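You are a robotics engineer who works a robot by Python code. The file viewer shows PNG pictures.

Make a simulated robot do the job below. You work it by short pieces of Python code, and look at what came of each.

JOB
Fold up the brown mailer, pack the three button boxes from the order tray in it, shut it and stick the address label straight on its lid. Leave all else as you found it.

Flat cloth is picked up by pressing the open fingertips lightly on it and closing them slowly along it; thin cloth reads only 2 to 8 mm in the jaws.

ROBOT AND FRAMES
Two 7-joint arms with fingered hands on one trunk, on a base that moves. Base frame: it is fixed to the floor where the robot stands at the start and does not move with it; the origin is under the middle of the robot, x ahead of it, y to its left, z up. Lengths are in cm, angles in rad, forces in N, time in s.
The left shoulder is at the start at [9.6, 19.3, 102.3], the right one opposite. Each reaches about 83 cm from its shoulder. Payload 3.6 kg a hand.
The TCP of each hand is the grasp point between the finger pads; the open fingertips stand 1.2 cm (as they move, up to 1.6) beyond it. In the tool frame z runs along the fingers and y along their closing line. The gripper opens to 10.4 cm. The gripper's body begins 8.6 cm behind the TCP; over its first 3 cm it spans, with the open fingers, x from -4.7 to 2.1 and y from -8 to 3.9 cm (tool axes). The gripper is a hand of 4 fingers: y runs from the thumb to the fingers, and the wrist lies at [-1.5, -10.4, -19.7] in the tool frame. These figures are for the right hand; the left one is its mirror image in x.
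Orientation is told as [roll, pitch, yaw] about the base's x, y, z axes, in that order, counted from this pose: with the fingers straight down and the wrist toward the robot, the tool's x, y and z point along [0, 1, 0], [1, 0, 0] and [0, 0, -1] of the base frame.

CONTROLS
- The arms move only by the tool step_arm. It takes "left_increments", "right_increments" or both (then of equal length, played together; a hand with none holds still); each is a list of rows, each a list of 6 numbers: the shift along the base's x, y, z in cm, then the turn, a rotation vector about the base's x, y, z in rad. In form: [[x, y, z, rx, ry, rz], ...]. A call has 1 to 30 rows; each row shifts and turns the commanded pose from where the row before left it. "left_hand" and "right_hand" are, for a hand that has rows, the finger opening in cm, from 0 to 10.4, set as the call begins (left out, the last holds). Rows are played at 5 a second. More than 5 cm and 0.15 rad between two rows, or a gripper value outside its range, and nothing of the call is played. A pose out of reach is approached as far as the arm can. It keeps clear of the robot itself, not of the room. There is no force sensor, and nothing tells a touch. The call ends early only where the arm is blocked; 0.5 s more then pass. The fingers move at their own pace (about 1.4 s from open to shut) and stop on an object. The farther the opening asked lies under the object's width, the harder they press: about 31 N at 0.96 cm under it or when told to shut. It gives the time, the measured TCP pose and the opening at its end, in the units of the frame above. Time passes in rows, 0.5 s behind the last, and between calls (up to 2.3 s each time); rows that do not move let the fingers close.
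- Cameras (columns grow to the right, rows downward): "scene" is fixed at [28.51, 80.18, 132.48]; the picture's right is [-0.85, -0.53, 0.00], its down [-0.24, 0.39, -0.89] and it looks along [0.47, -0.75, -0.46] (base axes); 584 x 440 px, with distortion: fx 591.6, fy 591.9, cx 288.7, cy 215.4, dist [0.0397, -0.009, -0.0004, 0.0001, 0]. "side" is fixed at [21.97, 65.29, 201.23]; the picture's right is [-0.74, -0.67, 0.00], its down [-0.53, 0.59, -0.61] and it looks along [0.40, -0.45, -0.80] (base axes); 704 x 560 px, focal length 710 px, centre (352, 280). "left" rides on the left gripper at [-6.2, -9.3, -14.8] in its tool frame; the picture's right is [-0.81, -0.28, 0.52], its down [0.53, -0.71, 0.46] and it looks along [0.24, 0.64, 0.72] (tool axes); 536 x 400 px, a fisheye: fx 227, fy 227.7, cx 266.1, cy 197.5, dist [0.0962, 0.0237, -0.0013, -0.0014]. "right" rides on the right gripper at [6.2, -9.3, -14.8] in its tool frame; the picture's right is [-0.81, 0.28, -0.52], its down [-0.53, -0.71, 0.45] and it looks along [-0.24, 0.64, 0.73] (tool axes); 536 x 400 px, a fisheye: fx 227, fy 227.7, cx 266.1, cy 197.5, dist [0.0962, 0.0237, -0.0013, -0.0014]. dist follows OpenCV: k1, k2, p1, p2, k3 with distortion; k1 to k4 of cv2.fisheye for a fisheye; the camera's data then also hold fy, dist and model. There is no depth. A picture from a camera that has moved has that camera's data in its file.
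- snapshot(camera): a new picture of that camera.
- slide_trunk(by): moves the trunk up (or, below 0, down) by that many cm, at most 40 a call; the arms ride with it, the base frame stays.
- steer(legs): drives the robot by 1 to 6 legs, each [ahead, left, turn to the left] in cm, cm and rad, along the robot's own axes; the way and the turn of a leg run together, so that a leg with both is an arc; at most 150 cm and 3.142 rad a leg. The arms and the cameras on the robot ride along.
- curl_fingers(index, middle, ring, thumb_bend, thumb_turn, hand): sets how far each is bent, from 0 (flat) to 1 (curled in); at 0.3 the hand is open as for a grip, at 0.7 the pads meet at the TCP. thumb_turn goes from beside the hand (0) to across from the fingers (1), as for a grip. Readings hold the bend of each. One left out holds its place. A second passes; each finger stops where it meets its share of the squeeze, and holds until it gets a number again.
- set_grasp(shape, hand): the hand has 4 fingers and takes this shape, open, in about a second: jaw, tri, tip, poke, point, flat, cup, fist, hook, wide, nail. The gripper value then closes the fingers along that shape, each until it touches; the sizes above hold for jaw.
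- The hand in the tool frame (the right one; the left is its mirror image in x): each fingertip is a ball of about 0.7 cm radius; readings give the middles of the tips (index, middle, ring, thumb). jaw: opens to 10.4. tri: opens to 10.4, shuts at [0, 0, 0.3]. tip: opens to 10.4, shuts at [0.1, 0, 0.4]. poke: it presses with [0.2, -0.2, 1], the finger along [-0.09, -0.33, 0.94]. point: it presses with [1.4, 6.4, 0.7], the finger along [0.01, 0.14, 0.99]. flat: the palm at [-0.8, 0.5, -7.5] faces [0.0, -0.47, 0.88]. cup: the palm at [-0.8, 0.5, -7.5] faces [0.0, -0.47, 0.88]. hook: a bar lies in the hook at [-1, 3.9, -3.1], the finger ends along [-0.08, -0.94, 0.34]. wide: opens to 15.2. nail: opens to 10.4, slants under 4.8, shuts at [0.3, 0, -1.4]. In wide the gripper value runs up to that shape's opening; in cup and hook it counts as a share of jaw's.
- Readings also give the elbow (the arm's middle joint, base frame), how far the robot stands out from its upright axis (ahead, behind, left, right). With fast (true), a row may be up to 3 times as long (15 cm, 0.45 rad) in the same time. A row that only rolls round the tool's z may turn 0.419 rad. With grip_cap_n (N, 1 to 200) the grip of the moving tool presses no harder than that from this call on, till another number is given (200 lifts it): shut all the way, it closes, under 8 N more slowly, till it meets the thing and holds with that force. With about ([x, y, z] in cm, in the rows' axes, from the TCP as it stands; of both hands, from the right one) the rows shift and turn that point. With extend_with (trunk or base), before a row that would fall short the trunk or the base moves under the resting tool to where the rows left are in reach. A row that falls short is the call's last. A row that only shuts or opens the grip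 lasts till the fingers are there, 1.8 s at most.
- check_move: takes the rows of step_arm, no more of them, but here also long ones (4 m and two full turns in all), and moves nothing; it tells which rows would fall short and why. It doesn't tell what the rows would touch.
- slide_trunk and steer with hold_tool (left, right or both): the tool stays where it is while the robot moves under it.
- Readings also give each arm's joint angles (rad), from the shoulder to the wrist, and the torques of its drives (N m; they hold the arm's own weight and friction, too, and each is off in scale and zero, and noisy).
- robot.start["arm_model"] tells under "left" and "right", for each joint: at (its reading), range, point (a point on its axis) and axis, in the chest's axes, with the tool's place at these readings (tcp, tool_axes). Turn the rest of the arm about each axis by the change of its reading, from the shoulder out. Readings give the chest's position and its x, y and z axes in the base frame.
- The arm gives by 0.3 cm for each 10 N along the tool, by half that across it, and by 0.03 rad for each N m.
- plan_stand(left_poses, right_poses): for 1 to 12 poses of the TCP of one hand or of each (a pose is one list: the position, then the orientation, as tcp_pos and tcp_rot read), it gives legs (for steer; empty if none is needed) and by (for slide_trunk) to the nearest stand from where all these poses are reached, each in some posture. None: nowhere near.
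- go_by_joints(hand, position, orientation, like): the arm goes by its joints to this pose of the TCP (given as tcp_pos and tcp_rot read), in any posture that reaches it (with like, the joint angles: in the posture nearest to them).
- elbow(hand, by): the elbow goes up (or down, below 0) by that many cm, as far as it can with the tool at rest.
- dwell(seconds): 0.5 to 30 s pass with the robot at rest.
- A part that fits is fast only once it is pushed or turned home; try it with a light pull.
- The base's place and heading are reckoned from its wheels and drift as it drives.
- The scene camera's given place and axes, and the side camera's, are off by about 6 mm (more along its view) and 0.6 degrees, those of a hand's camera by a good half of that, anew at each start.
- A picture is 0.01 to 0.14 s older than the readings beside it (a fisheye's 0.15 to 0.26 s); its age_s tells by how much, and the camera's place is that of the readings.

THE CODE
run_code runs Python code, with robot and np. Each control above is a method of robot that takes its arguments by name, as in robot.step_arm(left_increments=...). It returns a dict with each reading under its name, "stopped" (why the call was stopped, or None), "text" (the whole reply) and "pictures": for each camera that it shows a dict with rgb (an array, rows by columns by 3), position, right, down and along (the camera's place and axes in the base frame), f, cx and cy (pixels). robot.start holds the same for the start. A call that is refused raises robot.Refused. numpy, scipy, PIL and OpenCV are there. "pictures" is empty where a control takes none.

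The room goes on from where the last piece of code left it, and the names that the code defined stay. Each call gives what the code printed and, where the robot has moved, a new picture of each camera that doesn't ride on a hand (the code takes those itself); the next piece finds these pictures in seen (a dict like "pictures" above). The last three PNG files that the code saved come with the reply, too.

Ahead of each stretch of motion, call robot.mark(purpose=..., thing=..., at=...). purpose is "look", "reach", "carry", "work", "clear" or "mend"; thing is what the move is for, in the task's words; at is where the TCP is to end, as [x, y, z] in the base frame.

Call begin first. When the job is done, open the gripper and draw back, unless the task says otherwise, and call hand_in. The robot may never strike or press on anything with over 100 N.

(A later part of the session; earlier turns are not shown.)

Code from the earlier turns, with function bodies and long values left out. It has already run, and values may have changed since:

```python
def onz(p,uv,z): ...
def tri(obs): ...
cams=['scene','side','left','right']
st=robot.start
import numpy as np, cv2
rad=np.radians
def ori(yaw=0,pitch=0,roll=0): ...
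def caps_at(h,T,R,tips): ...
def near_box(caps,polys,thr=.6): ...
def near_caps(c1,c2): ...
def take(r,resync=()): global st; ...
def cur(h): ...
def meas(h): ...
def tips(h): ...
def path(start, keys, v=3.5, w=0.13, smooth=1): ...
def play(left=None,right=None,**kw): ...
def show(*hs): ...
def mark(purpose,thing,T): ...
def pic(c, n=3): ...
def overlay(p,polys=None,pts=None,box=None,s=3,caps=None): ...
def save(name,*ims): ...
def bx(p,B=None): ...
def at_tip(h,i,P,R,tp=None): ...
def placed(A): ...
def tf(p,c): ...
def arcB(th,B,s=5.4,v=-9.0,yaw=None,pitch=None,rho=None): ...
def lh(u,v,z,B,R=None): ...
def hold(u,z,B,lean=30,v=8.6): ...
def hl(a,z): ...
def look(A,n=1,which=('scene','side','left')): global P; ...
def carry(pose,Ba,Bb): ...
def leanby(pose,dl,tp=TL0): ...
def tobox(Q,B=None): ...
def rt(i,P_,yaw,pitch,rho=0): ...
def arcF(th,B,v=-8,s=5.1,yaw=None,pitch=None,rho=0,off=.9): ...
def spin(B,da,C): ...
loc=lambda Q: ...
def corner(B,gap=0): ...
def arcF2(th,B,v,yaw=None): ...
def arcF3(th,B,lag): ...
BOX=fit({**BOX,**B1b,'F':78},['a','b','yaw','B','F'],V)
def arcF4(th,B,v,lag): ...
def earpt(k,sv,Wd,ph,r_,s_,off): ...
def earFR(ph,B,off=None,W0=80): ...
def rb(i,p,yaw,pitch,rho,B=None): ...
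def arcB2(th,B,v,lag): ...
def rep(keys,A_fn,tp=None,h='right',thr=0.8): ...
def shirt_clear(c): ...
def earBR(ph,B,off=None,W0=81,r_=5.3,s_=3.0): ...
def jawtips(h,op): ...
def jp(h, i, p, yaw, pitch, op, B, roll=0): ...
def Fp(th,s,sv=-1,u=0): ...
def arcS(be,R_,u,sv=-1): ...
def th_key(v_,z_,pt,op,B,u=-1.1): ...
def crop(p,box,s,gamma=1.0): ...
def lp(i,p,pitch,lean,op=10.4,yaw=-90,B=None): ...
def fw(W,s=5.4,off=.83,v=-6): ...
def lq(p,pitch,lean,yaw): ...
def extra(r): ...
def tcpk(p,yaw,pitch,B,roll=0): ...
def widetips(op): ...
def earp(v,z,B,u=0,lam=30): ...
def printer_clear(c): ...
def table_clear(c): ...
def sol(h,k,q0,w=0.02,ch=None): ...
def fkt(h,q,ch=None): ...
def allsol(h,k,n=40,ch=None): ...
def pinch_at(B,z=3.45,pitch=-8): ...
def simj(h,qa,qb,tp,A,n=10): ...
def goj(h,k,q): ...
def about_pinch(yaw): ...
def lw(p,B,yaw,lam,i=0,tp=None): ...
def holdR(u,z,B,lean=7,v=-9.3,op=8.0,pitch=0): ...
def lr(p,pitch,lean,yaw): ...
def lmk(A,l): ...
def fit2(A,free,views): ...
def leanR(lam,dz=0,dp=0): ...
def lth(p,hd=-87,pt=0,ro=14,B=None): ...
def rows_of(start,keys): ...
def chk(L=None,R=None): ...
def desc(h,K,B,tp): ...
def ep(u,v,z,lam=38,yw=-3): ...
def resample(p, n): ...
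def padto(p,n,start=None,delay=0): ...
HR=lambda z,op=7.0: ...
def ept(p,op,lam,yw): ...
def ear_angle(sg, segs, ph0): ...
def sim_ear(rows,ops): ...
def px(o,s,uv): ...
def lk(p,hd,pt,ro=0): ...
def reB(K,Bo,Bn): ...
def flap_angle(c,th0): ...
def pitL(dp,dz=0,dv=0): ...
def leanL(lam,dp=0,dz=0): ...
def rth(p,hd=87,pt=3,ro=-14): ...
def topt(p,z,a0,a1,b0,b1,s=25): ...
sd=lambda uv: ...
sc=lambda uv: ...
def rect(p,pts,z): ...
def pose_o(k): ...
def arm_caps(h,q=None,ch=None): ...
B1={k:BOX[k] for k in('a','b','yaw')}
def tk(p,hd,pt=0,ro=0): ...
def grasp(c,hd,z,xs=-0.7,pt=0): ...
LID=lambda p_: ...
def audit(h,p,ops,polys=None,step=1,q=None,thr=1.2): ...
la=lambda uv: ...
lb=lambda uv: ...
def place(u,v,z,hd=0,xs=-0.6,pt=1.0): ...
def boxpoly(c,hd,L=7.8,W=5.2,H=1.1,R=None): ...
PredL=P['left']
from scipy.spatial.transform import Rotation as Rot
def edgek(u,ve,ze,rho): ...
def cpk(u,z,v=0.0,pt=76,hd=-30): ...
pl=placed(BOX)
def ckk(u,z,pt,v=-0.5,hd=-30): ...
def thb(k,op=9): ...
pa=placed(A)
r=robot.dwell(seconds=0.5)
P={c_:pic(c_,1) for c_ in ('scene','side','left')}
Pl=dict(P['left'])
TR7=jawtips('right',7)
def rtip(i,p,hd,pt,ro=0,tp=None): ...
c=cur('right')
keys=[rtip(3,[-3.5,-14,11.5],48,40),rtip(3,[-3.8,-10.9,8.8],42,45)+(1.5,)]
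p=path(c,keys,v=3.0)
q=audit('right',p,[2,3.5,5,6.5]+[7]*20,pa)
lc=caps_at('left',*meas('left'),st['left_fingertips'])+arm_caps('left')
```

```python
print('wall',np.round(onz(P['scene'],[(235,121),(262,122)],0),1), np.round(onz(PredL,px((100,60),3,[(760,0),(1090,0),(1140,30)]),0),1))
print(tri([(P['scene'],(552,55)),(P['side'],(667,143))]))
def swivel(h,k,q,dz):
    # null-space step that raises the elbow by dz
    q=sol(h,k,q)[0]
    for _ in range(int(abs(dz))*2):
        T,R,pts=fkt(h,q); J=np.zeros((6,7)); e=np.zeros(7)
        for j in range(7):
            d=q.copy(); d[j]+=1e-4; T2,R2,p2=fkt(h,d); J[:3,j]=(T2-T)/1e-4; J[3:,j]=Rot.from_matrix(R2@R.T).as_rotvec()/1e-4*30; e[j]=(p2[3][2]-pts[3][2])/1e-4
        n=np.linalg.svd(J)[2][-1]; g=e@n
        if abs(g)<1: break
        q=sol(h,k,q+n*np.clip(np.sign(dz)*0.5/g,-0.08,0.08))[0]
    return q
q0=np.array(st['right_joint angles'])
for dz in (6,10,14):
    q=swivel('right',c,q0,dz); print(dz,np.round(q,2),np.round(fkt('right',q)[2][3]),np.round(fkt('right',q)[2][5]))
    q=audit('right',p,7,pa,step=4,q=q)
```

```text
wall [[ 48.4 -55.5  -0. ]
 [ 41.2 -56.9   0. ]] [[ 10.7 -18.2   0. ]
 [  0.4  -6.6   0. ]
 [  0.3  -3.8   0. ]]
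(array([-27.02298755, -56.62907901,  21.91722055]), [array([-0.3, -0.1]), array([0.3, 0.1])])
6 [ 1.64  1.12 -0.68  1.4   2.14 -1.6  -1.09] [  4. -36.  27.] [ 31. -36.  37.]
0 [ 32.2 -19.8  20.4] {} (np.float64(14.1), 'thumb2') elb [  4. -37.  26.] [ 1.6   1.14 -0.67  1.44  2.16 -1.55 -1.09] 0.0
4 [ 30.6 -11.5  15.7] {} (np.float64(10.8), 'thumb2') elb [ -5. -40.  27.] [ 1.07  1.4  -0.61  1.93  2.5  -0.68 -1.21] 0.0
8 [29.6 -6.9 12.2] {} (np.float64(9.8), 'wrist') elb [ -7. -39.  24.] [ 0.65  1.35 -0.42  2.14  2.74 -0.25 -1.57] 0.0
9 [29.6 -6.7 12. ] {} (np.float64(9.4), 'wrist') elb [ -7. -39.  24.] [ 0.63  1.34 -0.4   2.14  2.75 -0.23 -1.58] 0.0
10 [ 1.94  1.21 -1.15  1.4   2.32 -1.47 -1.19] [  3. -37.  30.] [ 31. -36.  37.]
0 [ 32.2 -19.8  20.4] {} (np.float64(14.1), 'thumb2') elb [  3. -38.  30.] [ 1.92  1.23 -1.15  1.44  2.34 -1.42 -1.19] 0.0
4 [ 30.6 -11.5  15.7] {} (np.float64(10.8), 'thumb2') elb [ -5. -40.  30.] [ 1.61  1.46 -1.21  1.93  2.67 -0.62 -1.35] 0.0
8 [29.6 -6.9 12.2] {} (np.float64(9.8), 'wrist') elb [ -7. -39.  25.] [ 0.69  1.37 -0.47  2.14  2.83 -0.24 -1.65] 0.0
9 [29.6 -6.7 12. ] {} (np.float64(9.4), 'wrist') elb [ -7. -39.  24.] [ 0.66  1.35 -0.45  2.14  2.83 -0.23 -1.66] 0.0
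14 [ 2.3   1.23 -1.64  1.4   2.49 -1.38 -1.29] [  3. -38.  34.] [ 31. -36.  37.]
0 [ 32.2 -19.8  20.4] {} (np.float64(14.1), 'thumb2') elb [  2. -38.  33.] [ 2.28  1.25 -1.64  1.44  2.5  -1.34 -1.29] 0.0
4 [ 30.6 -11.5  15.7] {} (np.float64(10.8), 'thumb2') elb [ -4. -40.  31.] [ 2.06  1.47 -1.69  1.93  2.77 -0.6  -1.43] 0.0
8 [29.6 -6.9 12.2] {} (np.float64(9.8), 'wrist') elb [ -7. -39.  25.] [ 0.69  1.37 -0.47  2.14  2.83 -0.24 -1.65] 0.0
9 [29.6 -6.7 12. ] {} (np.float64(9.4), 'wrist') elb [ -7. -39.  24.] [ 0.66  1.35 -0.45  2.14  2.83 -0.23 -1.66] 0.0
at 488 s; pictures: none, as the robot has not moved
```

```python
def sidek(h,u,v,z,hd,pt,ro=0,zt=-1.7):
    # contact point on the inner side of the index finger (opening 7); v>0, mirrored for the right hand
    s=1 if h=='left' else -1
    R=ori(-s*hd+B1['yaw'],pt,s*ro); return bx([u,s*v,z],B1)-R@np.array([-s*1.32,4.55,zt]),R
def ballk(h,u,v,z,hd,pt,ro=0):
    s=1 if h=='left' else -1
    R=ori(-s*hd+B1['yaw'],pt,s*ro); return bx([u,s*v,z],B1)-R@np.array([-s*0.6,4.25,0.38]),R
def lidpt(s_,w,al): return 7.49-s_*np.cos(rad(al))-w*np.sin(rad(al)), 6.69+s_*np.sin(rad(al))-w*np.cos(rad(al))
def seq(h):
    ks=[sidek(h,8.2,17,17.2,-5,55),sidek(h,6.0,15.2,17.0,0,55),sidek(h,3.4,13.0,16.8,15,55),ballk(h,4.4,10.9,15.9,32,52)]
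    for al,hd,pt in ((75,45,45),(55,58,38),(33,70,30)):
        u,z=lidpt(9.6,3.8,al); ks.append(ballk(h,u,10.9,z,hd,pt))
    return ks
def run(h,q,ks,op=7,polys=None):
    k0=ks[0]
    for k in ks:
        for kk in path(k0,[k],v=2.0,smooth=0) if k is not ks[0] else [k]: q=sol(h,kk,q)[0]
        T,R,pts=fkt(h,q); cs=caps_at(h,k[0],k[1],jawtips(h,op))+arm_caps(h,q)
        print(np.round(k[0],1),'elb',np.round(pts[3]),'wr',np.round(pts[5]),np.round(q,2),round(np.linalg.norm(T-k[0]),1),printer_clear(cs) if h=='left' else shirt_clear(cs),near_box(cs,polys,1.0) if polys else '')
        k0=k
    return q
walls={n:pl[n] for n in ('F','oL','iL','oR','iR','base','B')}
for dz in (0,3,6):
    print('--',dz); q=swivel('right',c,q0,dz)
    run('right',q,[c,rtip(3,[-3.8,-10.9,7.6],55,30)]+seq('right'),polys=walls)
print('left'); run('left',np.array(st['left_joint angles']),[cur('left')]+seq('left'),polys=walls)
```

```text
-- 0
[ 32.3 -20.4  20.7] elb [  8. -32.  21.] wr [ 31. -36.  37.] [ 1.43  0.85 -0.13  1.4   1.81 -1.89 -0.97] 0.0 (np.float64(10.4), 'elbow') {}
[29.3 -5.7 10. ] elb [ -3. -28.   8.] wr [ 22. -23.  22.] [ 0.75  0.63  0.07  2.02  1.56 -1.29 -0.72] 0.0 (np.float64(3.6), 'fore') {('thumb2', 'oR'): 0.1, ('thumb2', 'iR'): 0.1}
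[ 39.4 -14.5  12.5] elb [ -6. -10.   1.] wr [ 17. -17.  15.] [ 0.58  0.01  0.29  2.17  0.59 -0.69 -0.47] 0.0 (np.float64(3.0), 'bulge') {}
[ 37.1 -13.2  12.3] elb [ -9. -12.   1.] wr [ 15. -18.  15.] [ 0.5   0.07  0.28  2.23  0.72 -0.69 -0.49] 0.0 (np.float64(2.3), 'bulge') {}
[ 34.6 -11.6  12.1] elb [-11. -19.   2.] wr [ 15. -22.  15.] [ 0.43  0.31  0.29  2.19  1.19 -0.68 -0.66] 0.0 (np.float64(0.5), 'bulge') {}
[ 34.  -10.   12.8] elb [ -8. -24.   4.] wr [ 18. -25.  17.] [ 0.55  0.46  0.28  2.05  1.55 -0.89 -0.83] 0.0 (np.float64(1.0), 'bulge') {}
[ 31.4 -11.1  12.2] elb [ -6. -27.   6.] wr [ 20. -29.  19.] [ 0.6   0.59  0.28  1.95  1.75 -1.13 -0.89] 0.0 (np.float64(3.2), 'bulge') {}
[ 29.5 -12.   10.1] elb [ -4. -29.   8.] wr [ 23. -31.  19.] [ 0.7   0.68  0.2   1.81  1.85 -1.35 -1.01] 0.0 (np.float64(3.9), 'fore') {}
[ 28.7 -12.6   6.9] elb [ -1. -30.  10.] wr [ 27. -31.  19.] [ 0.83  0.72  0.06  1.66  1.85 -1.54 -1.14] 0.0 (np.float64(3.9), 'fore') {}
-- 3
[ 32.3 -20.4  20.7] elb [  6. -35.  24.] wr [ 31. -36.  37.] [ 1.5   1.01 -0.39  1.4   1.99 -1.72 -1.03] 0.0 (np.float64(13.5), 'elbow') {}
[29.3 -5.7 10. ] elb [ -3. -35.  16.] wr [ 22. -23.  22.] [ 0.8   1.02 -0.26  2.02  1.83 -0.87 -0.78] 0.0 (np.float64(9.2), 'bulge') {('thumb2', 'oR'): 0.1, ('thumb2', 'iR'): 0.1}
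[ 39.4 -14.5  12.5] elb [ -8. -16.   1.] wr [ 17. -17.  15.] [ 0.53  0.22  0.16  2.17  0.41 -0.57 -0.11] 0.0 (np.float64(1.1), 'bulge') {}
[ 37.1 -13.2  12.3] elb [-10. -19.   2.] wr [ 15. -18.  15.] [ 0.45  0.31  0.15  2.23  0.52 -0.53 -0.11] 0.0 (np.float64(1.1), 'bulge') {}
[ 34.6 -11.6  12.1] elb [-12. -30.   9.] wr [ 15. -22.  15.] [ 0.35  0.75  0.06  2.19  0.93 -0.25 -0.14] 0.0 (np.float64(3.0), 'bulge') {}
[ 34.  -10.   12.8] elb [ -6. -39.  24.] wr [ 18. -25.  17.] [ 0.81  1.36 -0.65  2.05  0.77  0.24  0.43] 0.0 (np.float64(7.5), 'wrist') {}
[ 31.4 -11.1  12.2] elb [ -6. -40.  28.] wr [ 20. -29.  19.] [ 1.16  1.45 -0.97  1.95  0.05  0.46  1.19] 0.0 (np.float64(9.0), 'thumb2') {}
[ 29.5 -12.   10.1] elb [ -4. -39.  27.] wr [ 23. -31.  19.] [ 1.31  1.4  -1.06  1.81 -0.31  0.74  1.48] 0.0 (np.float64(6.7), 'thumb2') {}
[ 28.7 -12.6   6.9] elb [ -1. -38.  25.] wr [ 27. -31.  19.] [ 1.42  1.28 -1.12  1.66 -0.55  0.99  1.58] 0.0 (np.float64(4.7), 'thumb2') {}
-- 6
[ 32.3 -20.4  20.7] elb [  4. -36.  27.] wr [ 31. -36.  37.] [ 1.64  1.12 -0.68  1.4   2.14 -1.6  -1.09] 0.0 (np.float64(14.5), 'thumb2') {}
[29.3 -5.7 10. ] elb [ -2. -38.  23.] wr [ 22. -23.  22.] [ 1.11  1.26 -0.74  2.02  2.11 -0.6  -0.94] 0.0 (np.float64(11.8), 'flange') {('thumb2', 'oR'): 0.1, ('thumb2', 'iR'): 0.1}
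[ 39.4 -14.5  12.5] elb [ -1. -38.  24.] wr [ 17. -17.  15.] [ 1.33  1.26 -1.28  2.17  2.43  0.9  -1.22] 0.0 (np.float64(6.6), 'wrist') {}
[ 37.1 -13.2  12.3] elb [ -3. -39.  24.] wr [ 15. -18.  15.] [ 1.29  1.32 -1.29  2.23  2.34  0.85 -1.15] 0.0 (np.float64(6.2), 'wrist') {}
[ 34.6 -11.6  12.1] elb [ -5. -39.  27.] wr [ 15. -22.  15.] [ 1.27  1.42 -1.28  2.19  1.96  0.58 -0.76] 0.0 (np.float64(5.7), 'wrist') {}
[ 34.  -10.   12.8] elb [ -4. -40.  28.] wr [ 18. -25.  17.] [ 1.43  1.43 -1.35  2.05  1.11  0.35  0.15] 0.0 (np.float64(7.5), 'wrist') {}
[ 31.4 -11.1  12.2] elb [ -5. -40.  29.] wr [ 20. -29.  19.] [ 1.7   1.47 -1.55  1.95  0.22  0.46  1.05] 0.0 (np.float64(9.0), 'thumb2') {}
[ 29.5 -12.   10.1] elb [ -3. -39.  29.] wr [ 23. -31.  19.] [ 1.81  1.42 -1.62  1.81 -0.15  0.72  1.35] 0.0 (np.float64(6.7), 'thumb2') {}
[ 28.7 -12.6   6.9] elb [  0. -38.  29.] wr [ 27. -31.  19.] [ 1.87  1.31 -1.67  1.66 -0.36  0.94  1.43] 0.0 (np.float64(4.7), 'thumb2') {}
left
[38.4  3.2 20.3] elb [19. 39. 27.] wr [19. 12. 15.] [ 1.99  0.4  -2.01  2.   -0.79 -1.52  2.02] 0.0 (9.1, 'bulge') {}
[33.9 21.5 12.5] elb [14. 46. 21.] wr [12. 18. 15.] [ 1.72  0.65 -1.82  2.3  -0.55 -1.98  1.7 ] 0.0 (4.5, 'bulge') {}
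[32.1 19.5 12.3] elb [14. 46. 20.] wr [10. 18. 15.] [ 1.71  0.64 -1.86  2.35 -0.6  -1.96  1.69] 0.0 (4.2, 'bulge') {}
[30.2 17.3 12.1] elb [13. 49. 22.] wr [ 8. 21. 15.] [ 1.76  0.76 -1.97  2.44 -0.69 -1.7   1.75] 0.0 (4.0, 'bulge') {}
[30.1 15.6 12.8] elb [10. 53. 26.] wr [11. 26. 17.] [ 1.91  0.94 -2.03  2.46 -0.66 -1.24  1.85] 0.0 (5.6, 'bulge') {}
[27.2 15.8 12.2] elb [ 6. 56. 30.] wr [11. 30. 19.] [ 2.1   1.1  -2.16  2.48 -0.64 -0.84  1.92] 0.3 (6.4, 'wrist') {}
[25.2 16.2 10.1] elb [ 4. 57. 31.] wr [13. 33. 19.] [ 2.2   1.18 -2.21  2.43 -0.62 -0.46  1.9 ] 0.0 (6.6, 'wrist') {}
[24.3 16.5  6.9] elb [ 5. 57. 32.] wr [16. 34. 19.] [ 2.27  1.15 -2.26  2.31 -0.6  -0.15  1.89] 0.0 (5.7, 'flange') {}
at 488 s; pictures: none, as the robot has not moved
```

```python
LIM=np.array(robot.start['arm_model']['left']['range']); LIMR=np.array(robot.start['arm_model']['right']['range'])
def run2(h,q,ks,sh,op=7,verbose=True):
    sh=np.array(sh,float); k0=ks[0]; worst=9; out=[]
    for k in ks:
        for kk in (path(k0,[k],v=2.5,smooth=0) if k is not ks[0] else [k]): q=sol(h,(kk[0]-sh,kk[1]),q)[0]
        T,R,pts=fkt(h,q); ac=[(n,a+sh,b+sh,r_) for n,a,b,r_ in arm_caps(h,q)]; cs=caps_at(h,k[0],k[1],jawtips(h,op))+ac
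        L=LIM if h=='left' else LIMR; m=np.minimum(q-L[:,0],L[:,1]-q)
        cl=printer_clear(cs) if h=='left' else shirt_clear(cs)
        if verbose: print('  ',np.round(k[0],1),'elb',np.round(pts[3]+sh),np.round(q,2),'m%.2f/%d'%(m.min(),m.argmin()+1),'err',round(np.linalg.norm(T+sh-k[0]),1),float(cl[0]),cl[1])
        k0=k
    return q
def fence(hd=-90,pt=25,ro=0,v=2): return at_tip('left',0,bx([8.3,v,4],B1),ori(hd+B1['yaw'],pt,ro),jawtips('left',7))
labk=[tk([2,38,12],-10,60),tk([5.7,38.4,7.5],-10,68),tk([8,30,16],-8,68),tk([24.5,0,10.7],-1,68)]
for sh in ((-10,0,0),(-15,-4,0)):
    print('==',sh)
    qL=np.array(st['left_joint angles']); cL=cur('left')
    run2('left',qL,[(cL[0]+np.array(sh),cL[1])]+seq('left')+[fence(-80,25,0)]+labk,sh)
    for dz in (0,6):
        print(' right',dz); q=swivel('right',c,q0,dz)
        kA=rtip(3,[-3.8,-10.9,7.6],55,30); 
        for kk in path(c,[kA],v=2.5): q=sol('right',kk,q)[0]
        run2('right',q,[(kA[0]+np.array(sh),kA[1])]+seq('right')+[rtip(2,[-8,0,17],70,20),rtip(2,[-7.2,0,7.6],70,20)],sh)
```

```text
== (-10, 0, 0)
   [28.4  3.2 20.3] elb [ 9. 39. 27.] [ 1.99  0.4  -2.01  2.   -0.79 -1.52  2.02] m0.49/6 err 0.0 9.1 bulge
   [33.9 21.5 12.5] elb [ 7. 44. 25.] [ 1.91  0.59 -1.89  1.98 -0.33 -1.72  1.89] m0.28/6 err 0.0 6.5 bulge
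   [32.1 19.5 12.3] elb [ 7. 45. 25.] [ 1.91  0.6  -1.92  2.05 -0.37 -1.71  1.89] m0.30/6 err 0.0 6.3 bulge
   [30.2 17.3 12.1] elb [ 5. 48. 26.] [ 1.96  0.71 -2.    2.14 -0.5  -1.46  1.94] m0.37/4 err 0.0 5.3 bulge
   [30.1 15.6 12.8] elb [ 3. 51. 29.] [ 2.06  0.83 -2.05  2.13 -0.57 -1.02  2.04] m0.38/4 err 0.0 5.8 wrist
   [27.2 15.8 12.2] elb [ 0. 54. 31.] [ 2.16  0.96 -2.09  2.16 -0.59 -0.65  2.07] m0.35/4 err 0.0 6.4 wrist
   [25.2 16.2 10.1] elb [-1. 55. 31.] [ 2.15  1.03 -2.05  2.08 -0.71 -0.27  2.14] m0.43/4 err 0.0 6.6 wrist
   [24.3 16.5  6.9] elb [-1. 54. 29.] [ 2.03  1.01 -1.89  1.93 -0.75  0.11  2.09] m0.58/4 err 0.0 5.7 flange
   [37.   9.6  2.6] elb [ 8. 40. 24.] [ 1.85  0.45 -1.6   1.03 -0.62  0.63  1.81] m0.86/2 err 0.0 6.0 bulge
   [ 2. 38. 12.] elb [-27.  60.  35.] [ 1.46  1.88 -2.33  2.48 -1.88 -1.31  2.53] m0.03/4 err 0.7 3.7 thumb2
   [ 5.7 38.4  7.5] elb [-19.  61.  28.] [ 1.5   1.56 -2.37  2.28 -1.77 -1.56  2.45] m0.19/3 err 0.0 2.7 thumb2
   [ 8. 30. 16.] elb [-12.  59.  26.] [ 1.76  1.32 -2.54  2.48 -1.66 -1.67  2.12] m0.03/4 err 2.4 4.5 thumb2
   [24.5  0.  10.7] elb [-12.  26.   2.] [ 0.76 -0.03 -1.    1.78 -1.49 -0.99  1.33] m0.38/2 err 0.0 13.0 elbow
 right 0
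   [19.3 -5.7 10. ] elb [-13. -28.   8.] [ 0.75  0.63  0.07  2.02  1.56 -1.29 -0.72] m0.49/4 err 0.0 7.1 bulge
   [ 39.4 -14.5  12.5] elb [ -8. -11.   3.] [ 0.86  0.05  0.22  1.8   0.56 -0.59 -0.49] m0.45/2 err 0.0 3.3 bulge
   [ 37.1 -13.2  12.3] elb [-10. -13.   2.] [ 0.79  0.11  0.19  1.87  0.68 -0.61 -0.51] m0.51/2 err 0.0 2.6 bulge
   [ 34.6 -11.6  12.1] elb [-12. -19.   3.] [ 0.75  0.32  0.14  1.84  1.18 -0.65 -0.72] m0.67/4 err 0.0 1.1 bulge
   [ 34.  -10.   12.8] elb [ -8. -22.   6.] [ 0.88  0.42  0.12  1.68  1.53 -0.91 -0.93] m0.82/2 err 0.0 1.9 bulge
   [ 31.4 -11.1  12.2] elb [ -7. -25.   8.] [ 0.97  0.53  0.09  1.56  1.68 -1.17 -1.  ] m0.84/6 err 0.0 4.1 bulge
   [ 29.5 -12.   10.1] elb [ -4. -26.  11.] [ 1.09  0.58  0.01  1.38  1.75 -1.42 -1.13] m0.59/6 err 0.0 5.4 bulge
   [ 28.7 -12.6   6.9] elb [ -1. -26.  13.] [ 1.24  0.59 -0.13  1.16  1.72 -1.62 -1.29] m0.38/6 err 0.0 4.7 thumb2
   [18.4 -2.2 15.5] elb [ -4. -27.  12.] [ 1.13  0.64 -0.17  1.97  1.62 -1.55 -0.59] m0.46/6 err 0.0 7.9 elbow
   [19.2 -2.   6.1] elb [ -8. -26.   9.] [ 0.95  0.61 -0.2   1.88  1.54 -1.44 -0.83] m0.57/6 err 0.0 5.7 bulge
 right 6
   [19.3 -5.7 10. ] elb [-12. -38.  23.] [ 1.11  1.26 -0.74  2.02  2.11 -0.6  -0.95] m0.49/4 err 0.0 11.8 flange
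   [ 39.4 -14.5  12.5] elb [ -9. -19.   4.] [ 0.83  0.33 -0.03  1.8   0.28 -0.46  0.08] m0.71/4 err 0.0 1.5 bulge
   [ 37.1 -13.2  12.3] elb [-11. -22.   5.] [ 0.77  0.43 -0.06  1.87  0.39 -0.43  0.09] m0.64/4 err 0.0 1.7 bulge
   [ 34.6 -11.6  12.1] elb [-12. -32.  12.] [ 0.81  0.85 -0.35  1.84  0.76 -0.14  0.13] m0.67/4 err 0.0 3.9 bulge
   [ 34.  -10.   12.8] elb [ -7. -37.  24.] [ 1.53  1.16 -1.29  1.68  0.55  0.29  0.74] m0.84/4 err 0.0 7.5 wrist
   [ 31.4 -11.1  12.2] elb [ -6. -37.  28.] [ 1.87  1.19 -1.65  1.56  0.15  0.56  1.2 ] m0.91/3 err 0.0 9.0 thumb2
   [ 29.5 -12.   10.1] elb [ -4. -36.  29.] [ 1.98  1.11 -1.78  1.38 -0.06  0.85  1.34] m0.79/3 err 0.0 6.7 thumb2
   [ 28.7 -12.6   6.9] elb [ -1. -33.  29.] [ 2.01  0.97 -1.85  1.16 -0.19  1.1   1.35] m0.71/3 err 0.0 4.7 thumb2
   [18.4 -2.2 15.5] elb [ -6. -36.  36.] [ 2.49  1.14 -2.06  1.97 -0.62  0.67  2.03] m0.47/1 err 0.0 17.8 thumb2
   [19.2 -2.   6.1] elb [ -3. -35.  32.] [ 2.22  1.08 -2.04  1.88 -0.57  0.55  1.78] m0.53/3 err 0.0 12.1 flange
== (-15, -4, 0)
   [23.4 -0.8 20.3] elb [ 4. 35. 27.] [ 1.99  0.4  -2.01  2.   -0.79 -1.52  2.02] m0.49/6 err 0.0 12.1 bulge
   [33.9 21.5 12.5] elb [ 1. 42. 27.] [ 1.97  0.65 -1.91  1.83 -0.3  -1.52  1.96] m0.49/6 err 0.0 7.4 bulge
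   [32.1 19.5 12.3] elb [ 1. 43. 27.] [ 1.97  0.67 -1.94  1.91 -0.35 -1.5   1.96] m0.51/6 err 0.0 7.3 bulge
   [30.2 17.3 12.1] elb [-1. 45. 28.] [ 2.    0.78 -2.    1.99 -0.51 -1.25  2.04] m0.52/4 err 0.0 6.1 bulge
   [30.1 15.6 12.8] elb [-3. 48. 30.] [ 2.08  0.88 -2.03  1.95 -0.65 -0.82  2.17] m0.54/3 err 0.0 5.8 wrist
   [27.2 15.8 12.2] elb [-6. 50. 31.] [ 2.14  1.   -2.02  1.96 -0.76 -0.44  2.27] m0.54/3 err 0.0 6.4 wrist
   [25.2 16.2 10.1] elb [-8. 51. 27.] [ 1.84  1.06 -1.62  1.86 -0.92  0.04  2.26] m0.66/4 err 0.0 6.6 wrist
   [24.3 16.5  6.9] elb [-7. 50. 25.] [ 1.75  1.   -1.48  1.69 -0.83  0.4   2.06] m0.82/4 err 0.0 5.7 flange
   [37.   9.6  2.6] elb [ 5. 30. 23.] [ 1.81  0.24 -1.35  0.44 -0.71  1.01  1.63] m0.41/4 err 0.0 6.2 bulge
   [ 2. 38. 12.] elb [-47.  35.  12.] [-0.37  0.24  0.71  2.43 -0.83  0.4   1.56] m0.08/4 err 0.0 3.7 thumb2
   [ 5.7 38.4  7.5] elb [-42.  31.   6.] [-0.1   0.11  0.62  2.16 -0.79  0.62  1.33] m0.35/4 err 0.0 2.7 thumb2
   [ 8. 30. 16.] elb [-41.  30.   5.] [-0.07  0.12  0.4   2.48 -1.3   0.3   1.74] m0.03/4 err 0.9 4.5 thumb2
   [24.5  0.  10.7] elb [-22.  16.   2.] [ 0.56 -0.26 -0.55  1.75 -1.74 -0.46  1.37] m0.14/2 err 0.0 23.3 bulge
 right 0
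   [14.3 -9.7 10. ] elb [-18. -32.   8.] [ 0.75  0.63  0.07  2.02  1.56 -1.29 -0.72] m0.49/4 err 0.0 8.8 thumb2
   [ 39.4 -14.5  12.5] elb [ -9. -13.   5.] [ 1.   -0.03  0.16  1.61  0.44 -0.5  -0.48] m0.37/2 err 0.0 3.4 bulge
   [ 37.1 -13.2  12.3] elb [-11. -15.   4.] [ 0.93  0.04  0.11  1.69  0.56 -0.54 -0.49] m0.44/2 err 0.0 2.7 bulge
   [ 34.6 -11.6  12.1] elb [-12. -22.   5.] [ 0.9   0.28  0.    1.68  1.08 -0.57 -0.68] m0.68/2 err 0.0 1.5 bulge
   [ 34.  -10.   12.8] elb [ -9. -24.   7.] [ 1.04  0.36 -0.02  1.51  1.47 -0.83 -0.95] m0.76/2 err 0.0 2.6 bulge
   [ 31.4 -11.1  12.2] elb [ -8. -27.  10.] [ 1.13  0.47 -0.07  1.4   1.64 -1.08 -1.03] m0.88/2 err 0.0 4.8 bulge
   [ 29.5 -12.   10.1] elb [ -5. -28.  13.] [ 1.26  0.51 -0.14  1.2   1.71 -1.35 -1.17] m0.66/6 err 0.0 6.3 bulge
   [ 28.7 -12.6   6.9] elb [ -2. -27.  16.] [ 1.43  0.48 -0.26  0.92  1.68 -1.56 -1.36] m0.44/6 err 0.0 4.7 thumb2
   [18.4 -2.2 15.5] elb [ -5. -28.  14.] [ 1.3   0.54 -0.33  1.79  1.54 -1.5  -0.62] m0.51/6 err 0.0 9.3 elbow
   [19.2 -2.   6.1] elb [ -8. -28.  10.] [ 1.13  0.52 -0.36  1.69  1.48 -1.39 -0.84] m0.62/6 err 0.0 6.2 bulge
 right 6
   [14.3 -9.7 10. ] elb [-17. -42.  23.] [ 1.11  1.26 -0.74  2.02  2.11 -0.6  -0.95] m0.49/4 err 0.0 8.8 thumb2
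   [ 39.4 -14.5  12.5] elb [-10. -20.   5.] [ 0.99  0.23 -0.11  1.61  0.14 -0.42  0.13] m0.63/2 err 0.0 1.9 bulge
   [ 37.1 -13.2  12.3] elb [-11. -23.   5.] [ 0.94  0.32 -0.17  1.69  0.25 -0.41  0.14] m0.73/2 err 0.0 1.9 bulge
   [ 34.6 -11.6  12.1] elb [-12. -32.  11.] [ 1.02  0.7  -0.48  1.68  0.65 -0.18  0.17] m0.83/4 err 0.0 3.6 bulge
   [ 34.  -10.   12.8] elb [ -7. -37.  24.] [ 1.69  0.98 -1.42  1.51  0.64  0.27  0.68] m1.00/4 err 0.0 7.5 wrist
   [ 31.4 -11.1  12.2] elb [ -6. -38.  29.] [ 2.02  0.98 -1.84  1.4   0.34  0.55  1.1 ] m0.72/3 err 0.0 9.0 thumb2
   [ 29.5 -12.   10.1] elb [ -4. -36.  30.] [ 2.11  0.89 -2.    1.2   0.17  0.85  1.25] m0.56/3 err 0.0 6.7 thumb2
   [ 28.7 -12.6   6.9] elb [ -0. -32.  30.] [ 2.1   0.73 -2.08  0.92  0.06  1.13  1.28] m0.49/3 err 0.0 4.7 thumb2
   [18.4 -2.2 15.5] elb [ -5. -35.  41.] [ 2.65  0.84 -2.34  1.79 -0.15  0.57  1.7 ] m0.23/3 err 0.0 17.8 thumb2
   [19.2 -2.   6.1] elb [ -2. -34.  35.] [ 2.35  0.81 -2.26  1.69 -0.14  0.5   1.51] m0.31/3 err 0.0 12.1 flange
at 488 s; pictures: none, as the robot has not moved
```

```python
keys=[rtip(3,[-3.4,-14.5,11.8],58,27),rtip(3,[-3.8,-10.95,8.9],55,30)+(1.5,)]
p=path(c,keys,v=3.0); print(len(p))
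q=audit('right',p,[2,3.5,5,6.5]+[7]*20,pa,step=3)
print(near_caps(lc,caps_at('right',p[-1][0],p[-1][1],TR7)+arm_caps('right',q)))
mark('reach','right wall of the mailer',rtip(3,[-3.8,-10.95,7.4],55,30)[0])
r=play(right=p,right_hand=7.0); show('right','left')
print(np.round([tobox(x,B1) for x in tips('right')],2))
P={c_:pic(c_,1) for c_ in cams}
save('a.png',overlay(P['right'],pa,tips('right'),(0,0,536,400),2))
save('b.png',overlay(P['side'],pa,tips('right'),(240,170,380,320),6))
```

```text
10
0 [ 32.2 -19.8  20.4] {} (np.float64(9.8), 'elbow') elb [  7. -32.  20.] [ 1.4   0.85 -0.12  1.44  1.81 -1.86 -0.95] 0.0
3 [ 31.  -13.5  16.7] {} (np.float64(5.0), 'elbow') elb [  3. -31.  14.] [ 1.09  0.79  0.02  1.75  1.77 -1.59 -0.79] 0.0
6 [29.9 -7.9 13.1] {} (np.float64(3.5), 'elbow') elb [ -0. -29.  10.] [ 0.86  0.69  0.07  1.97  1.63 -1.38 -0.69] 0.0
9 [29.4 -5.7 11.3] {} (np.float64(3.9), 'fore') elb [ -2. -28.   8.] [ 0.77  0.64  0.07  2.04  1.57 -1.3  -0.68] 0.0
(6.4, 'thumb2', 'middle1')
right tcp [29.48 -5.65 11.26] ypr [63.9 29.7 -0.2] err [ 0.13  0.07 -0.  ] [-0.3 -0.   0.1] open 7.1 jaw [0.43, 0.43, 0.43, 0.43, 0.99]
   tips [[30.63, -1.9, 13.07], [32.14, -2.73, 12.91], [33.62, -3.69, 13.32], [27.89, -8.86, 8.87]] tool [[0.62, 4.26, 0.35], [-1.1, 4.11, 0.45], [-2.85, 4.13, 0.0], [0.02, -4.3, 0.3]]
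   q [0.773, 0.754, -0.009, 2.04, 1.63, -1.183, -0.681] tq [8.11, 5.3, 3.29, 3.94, 0.49, 0.79, 0.04] elbow [ -2. -30.  10.]
left tcp [38.03  3.14 21.05] ypr [-20.6  76.5  -0.7] err [-0.34 -0.05  0.74] [-0.3 -0.4 -0. ] open 9.14 wide [0.36, 0.35, 0.36, 0.34, 0.98]
   tips [[39.27, 1.98, 25.99], [39.9, 3.53, 25.95], [40.2, 5.3, 26.06], [37.15, 3.5, 15.83]] tool [[-0.65, 5.17, 0.38], [1.03, 5.14, 0.41], [2.78, 5.17, 0.03], [0.03, -5.3, 0.3]]
   q [2.002, 0.398, -2.004, 2.025, -0.787, -1.525, 2.004] tq [7.95, 0.21, 2.09, 0.98, 1.09, 0.89, -0.2] elbow [20. 39. 27.]
[[  0.11  -4.42  13.07]
 [  1.47  -5.47  12.91]
 [  2.79  -6.64  13.32]
 [ -3.66 -10.88   8.87]]
at 490 s; pictures: scene, side, a.png, b.png
```

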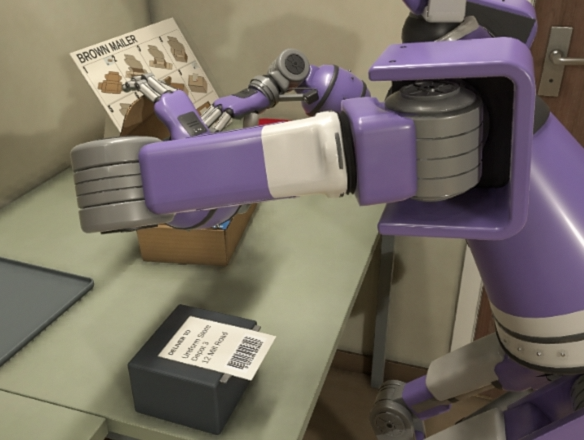

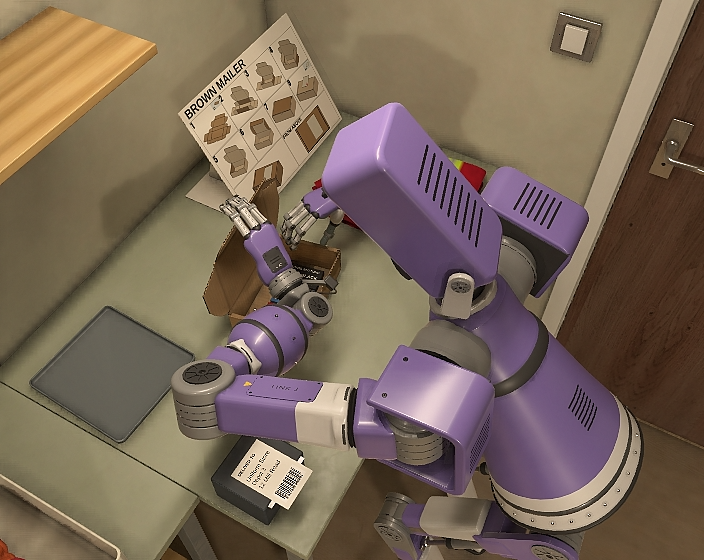

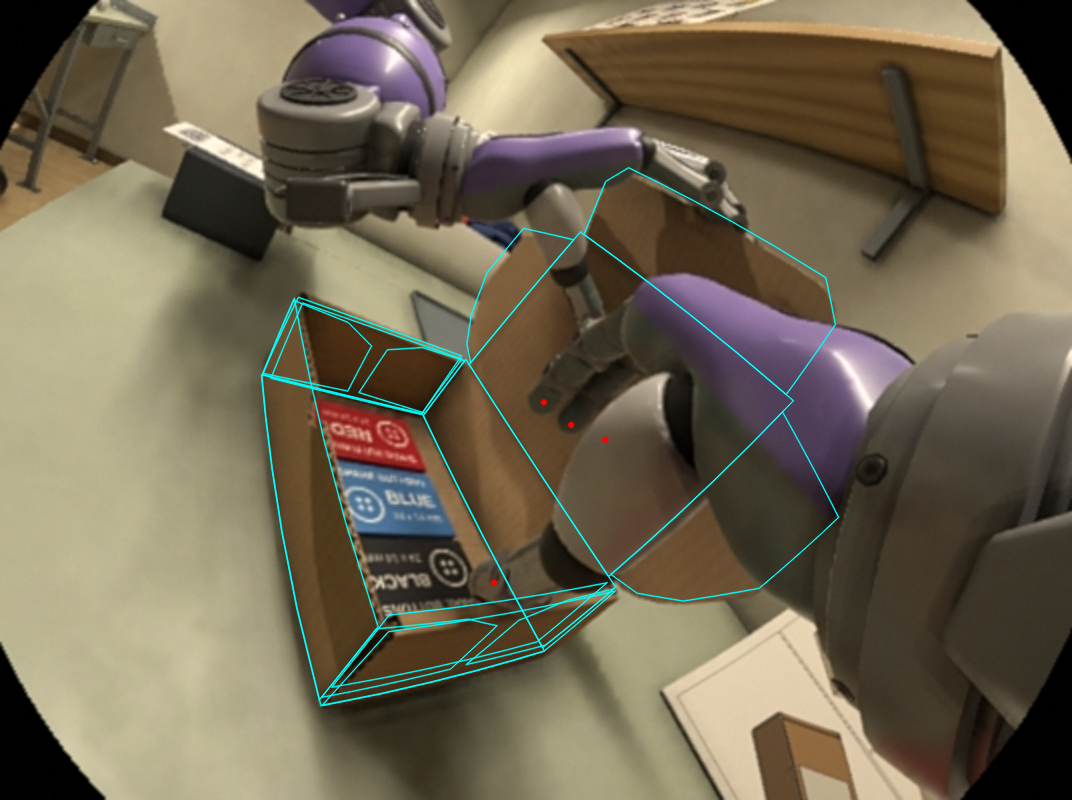

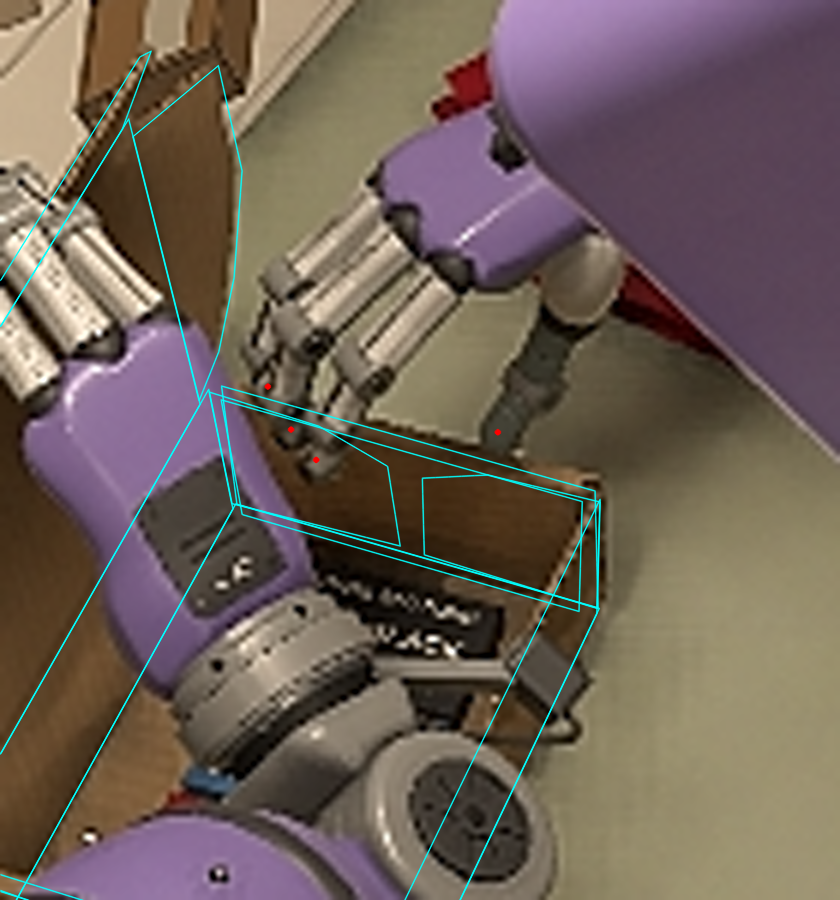

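```python
pr=path(cur('right'),[rtip(3,[-3.9,-11.0,7.35],55,30)+(0.7,)])
mark('work','tuck flap of the mailer',ckk(3.3,22.3,74)[0])
cl_=cur('left')
pL=path(cl_,[ckk(5.2,24.7,76),ckk(4.05,23.5,75),ckk(3.4,22.3,74)],v=0.8,smooth=0)
n=len(pr)+len(pL)
r=play(left=padto(pL,n,cl_,len(pr)),right=padto(pr,n)); show('left','right')
print(np.round([tobox(x,B1) for x in tips('left')],2)); print(np.round([tobox(x,B1) for x in tips('right')],2))
P={c_:pic(c_,1) for c_ in cams}
A=dict(BOX); A.update(lid=0,tuck=72); pa=placed(A)
save('a.png',overlay(P['right'],pa,tips('left'),(100,40,450,380),3))
save('b.png',overlay(P['side'],pa,tips('left'),(180,140,380,370),4))
save('c.png',overlay(P['scene'],pa,tips('left'),(80,50,300,280),4))
```

```text
left tcp [34.18  2.68 17.33] ypr [-21.   74.1  -0.7] err [-0.36 -0.02  0.41] [-0.2 -0.1 -0.4] open 9.13 wide [0.37, 0.35, 0.36, 0.34, 0.98]
   tips [[35.57, 1.55, 22.02], [36.23, 2.98, 22.16], [36.55, 4.74, 22.29], [33.1, 3.12, 12.15]] tool [[-0.55, 4.98, 0.37], [1.03, 5.14, 0.41], [2.78, 5.17, 0.03], [0.03, -5.3, 0.3]]
   q [1.93, 0.363, -2.068, 2.082, -0.833, -1.632, 1.96] tq [10.65, 0.41, 4.94, 0.98, -0.12, -0.02, -0.06] elbow [19. 38. 25.]
right tcp [29.35 -5.72  9.82] ypr [64.1 29.6 -0.2] err [0.09 0.06 0.11] [-0.4  0.   0.2] open 6.96 jaw [0.43, 0.43, 0.43, 0.44, 0.99]
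   tips [[30.49, -1.97, 11.62], [32.0, -2.79, 11.47], [33.48, -3.75, 11.87], [27.83, -8.85, 7.46]] tool [[0.62, 4.26, 0.35], [-1.1, 4.11, 0.45], [-2.85, 4.13, 0.0], [0.0, -4.19, 0.34]]
   q [0.74, 0.744, -0.01, 2.026, 1.625, -1.171, -0.721] tq [6.94, 4.99, 2.66, 3.51, 0.1, 0.41, -0.06] elbow [ -3. -30.  10.]
[[ 5.52 -1.76 22.02]
 [ 6.39 -0.44 22.16]
 [ 6.97  1.25 22.29]
 [ 3.32  0.16 12.15]]
[[ -0.04  -4.46  11.62]
 [  1.33  -5.51  11.47]
 [  2.65  -6.68  11.87]
 [ -3.71 -10.86   7.46]]
at 493 s; pictures: scene, side, a.png, b.png, c.png
```

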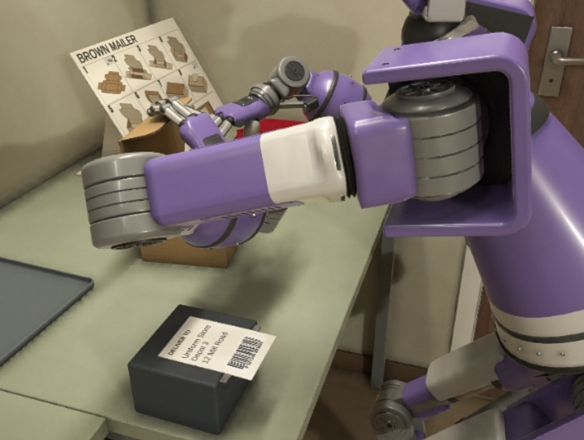

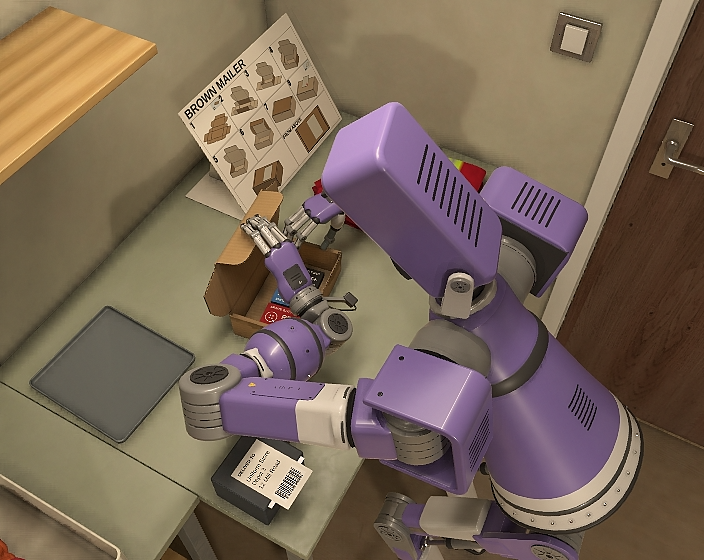

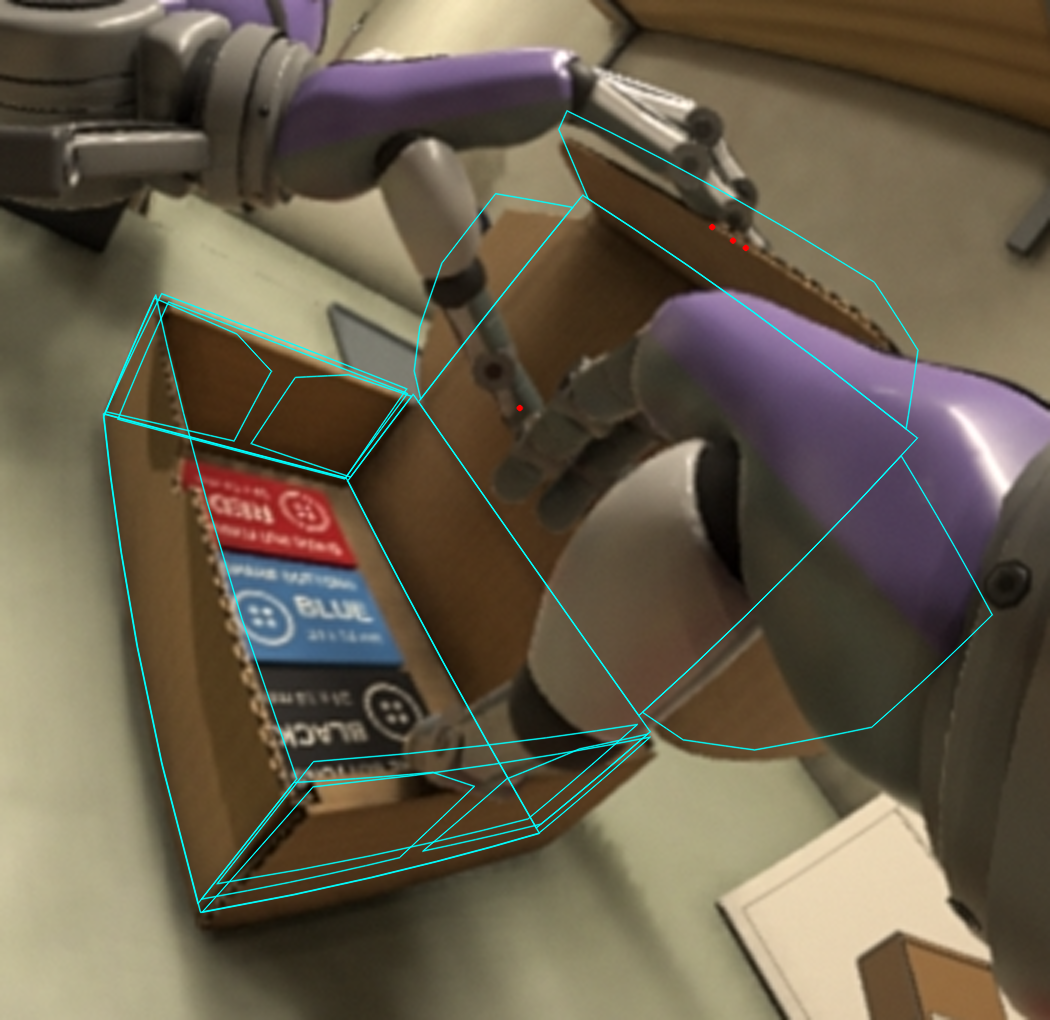

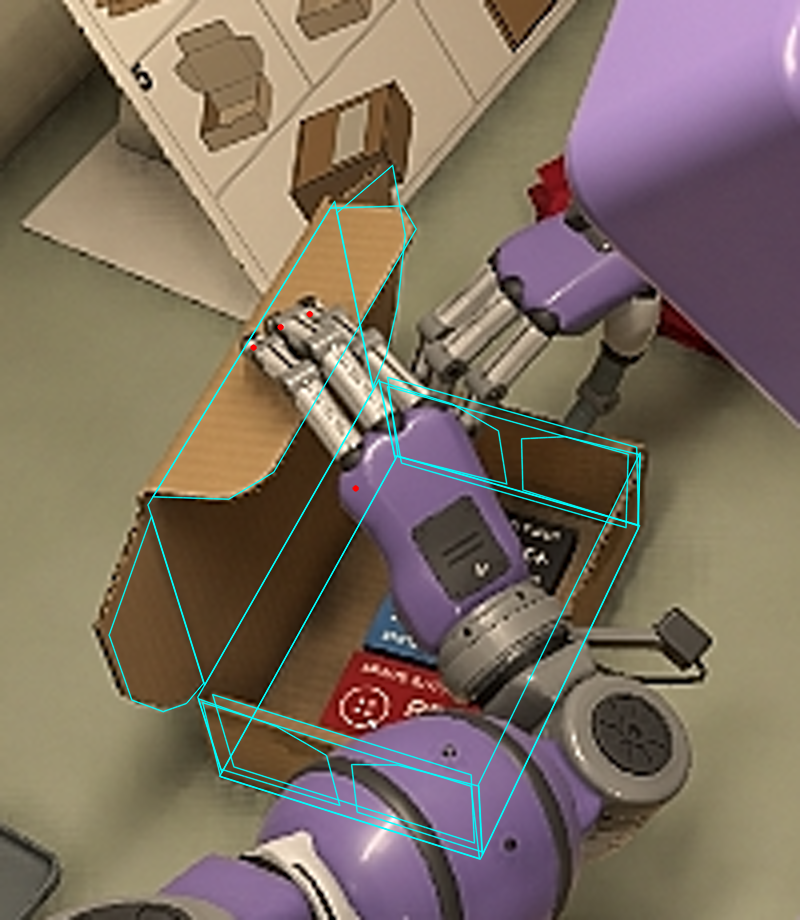

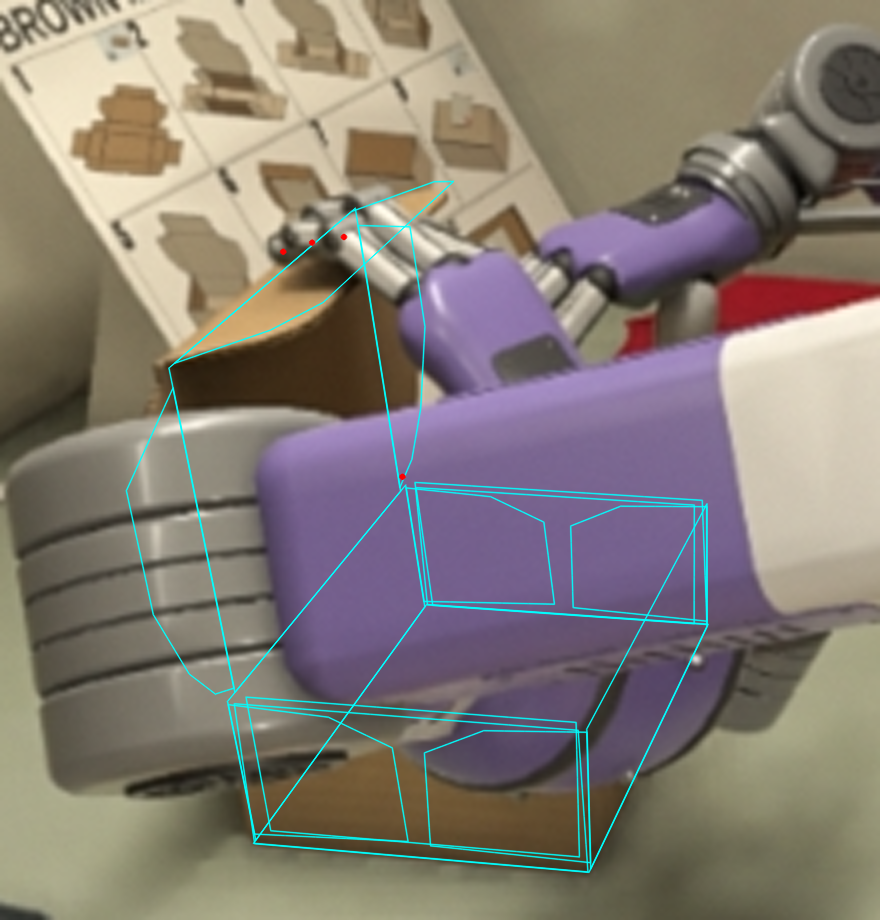

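```python
cl_=cur('left'); cr_=cur('right')
kl=ckk(3.2,28.0,66); kr=rtip(3,[-3.9,-11.6,10.5],55,30)
pL=path(cl_,[ckk(3.6,24.5,72)+(1.2,),kl+(1.8,)]); pr=path(cr_,[kr],v=1.3)
n=len(pL); print(n,len(pr))
mark('clear','tuck flap of the mailer',kl[0])
r=play(left=pL,right=padto(pr,n,cr_,n-len(pr))); show('left','right')
P={c_:pic(c_,2) for c_ in cams}
A=dict(BOX); A.update(lid=-2,tuck=39); pa=placed(A)
save('a.png',overlay(P['right'],pa,tips('left'),(100,40,450,380),3))
save('b.png',overlay(P['side'],pa,tips('left'),(180,140,380,370),4))
save('c.png',overlay(P['scene'],pa,tips('left'),(80,50,300,280),4))
print([ (k,st[k]) for k in st if 'base' in k or 'trunk' in k])
```

```text
5 4
left tcp [33.51  3.03 22.71] ypr [-21.6  65.9   0.5] err [-0.14  0.1   0.17] [ 0.2 -0.   0.1] open 9.19 wide [0.35, 0.35, 0.36, 0.34, 0.98]
   tips [[35.55, 1.57, 27.25], [36.18, 3.09, 27.24], [36.5, 4.84, 27.43], [31.77, 3.76, 17.75]] tool [[-0.61, 5.14, 0.37], [1.03, 5.14, 0.41], [2.78, 5.17, 0.03], [0.03, -5.3, 0.3]]
   q [2.075, 0.421, -1.929, 2.283, -0.511, -1.599, 1.819] tq [11.88, 0.04, 6.2, 0.98, -0.69, -0.04, 0.01] elbow [20. 40. 29.]
right tcp [29.52 -6.44 12.91] ypr [63.9 29.6 -0.2] err [ 0.17 -0.06  0.05] [-0.4  0.   0.1] open 7.08 jaw [0.43, 0.43, 0.43, 0.43, 0.99]
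   tips [[30.67, -2.69, 14.71], [32.18, -3.52, 14.56], [33.66, -4.47, 14.96], [27.99, -9.65, 10.53]] tool [[0.62, 4.26, 0.35], [-1.1, 4.11, 0.45], [-2.85, 4.13, 0.0], [-0.03, -4.27, 0.31]]
   q [0.803, 0.778, 0.007, 2.04, 1.66, -1.204, -0.654] tq [8.59, 5.48, 3.24, 3.86, 0.58, 0.74, 0.02] elbow [ -2. -31.  11.]
[('trunk travel left (down, up)', [-35.1, 18.6])]
at 494 s; pictures: scene, side, a.png, b.png, c.png
```

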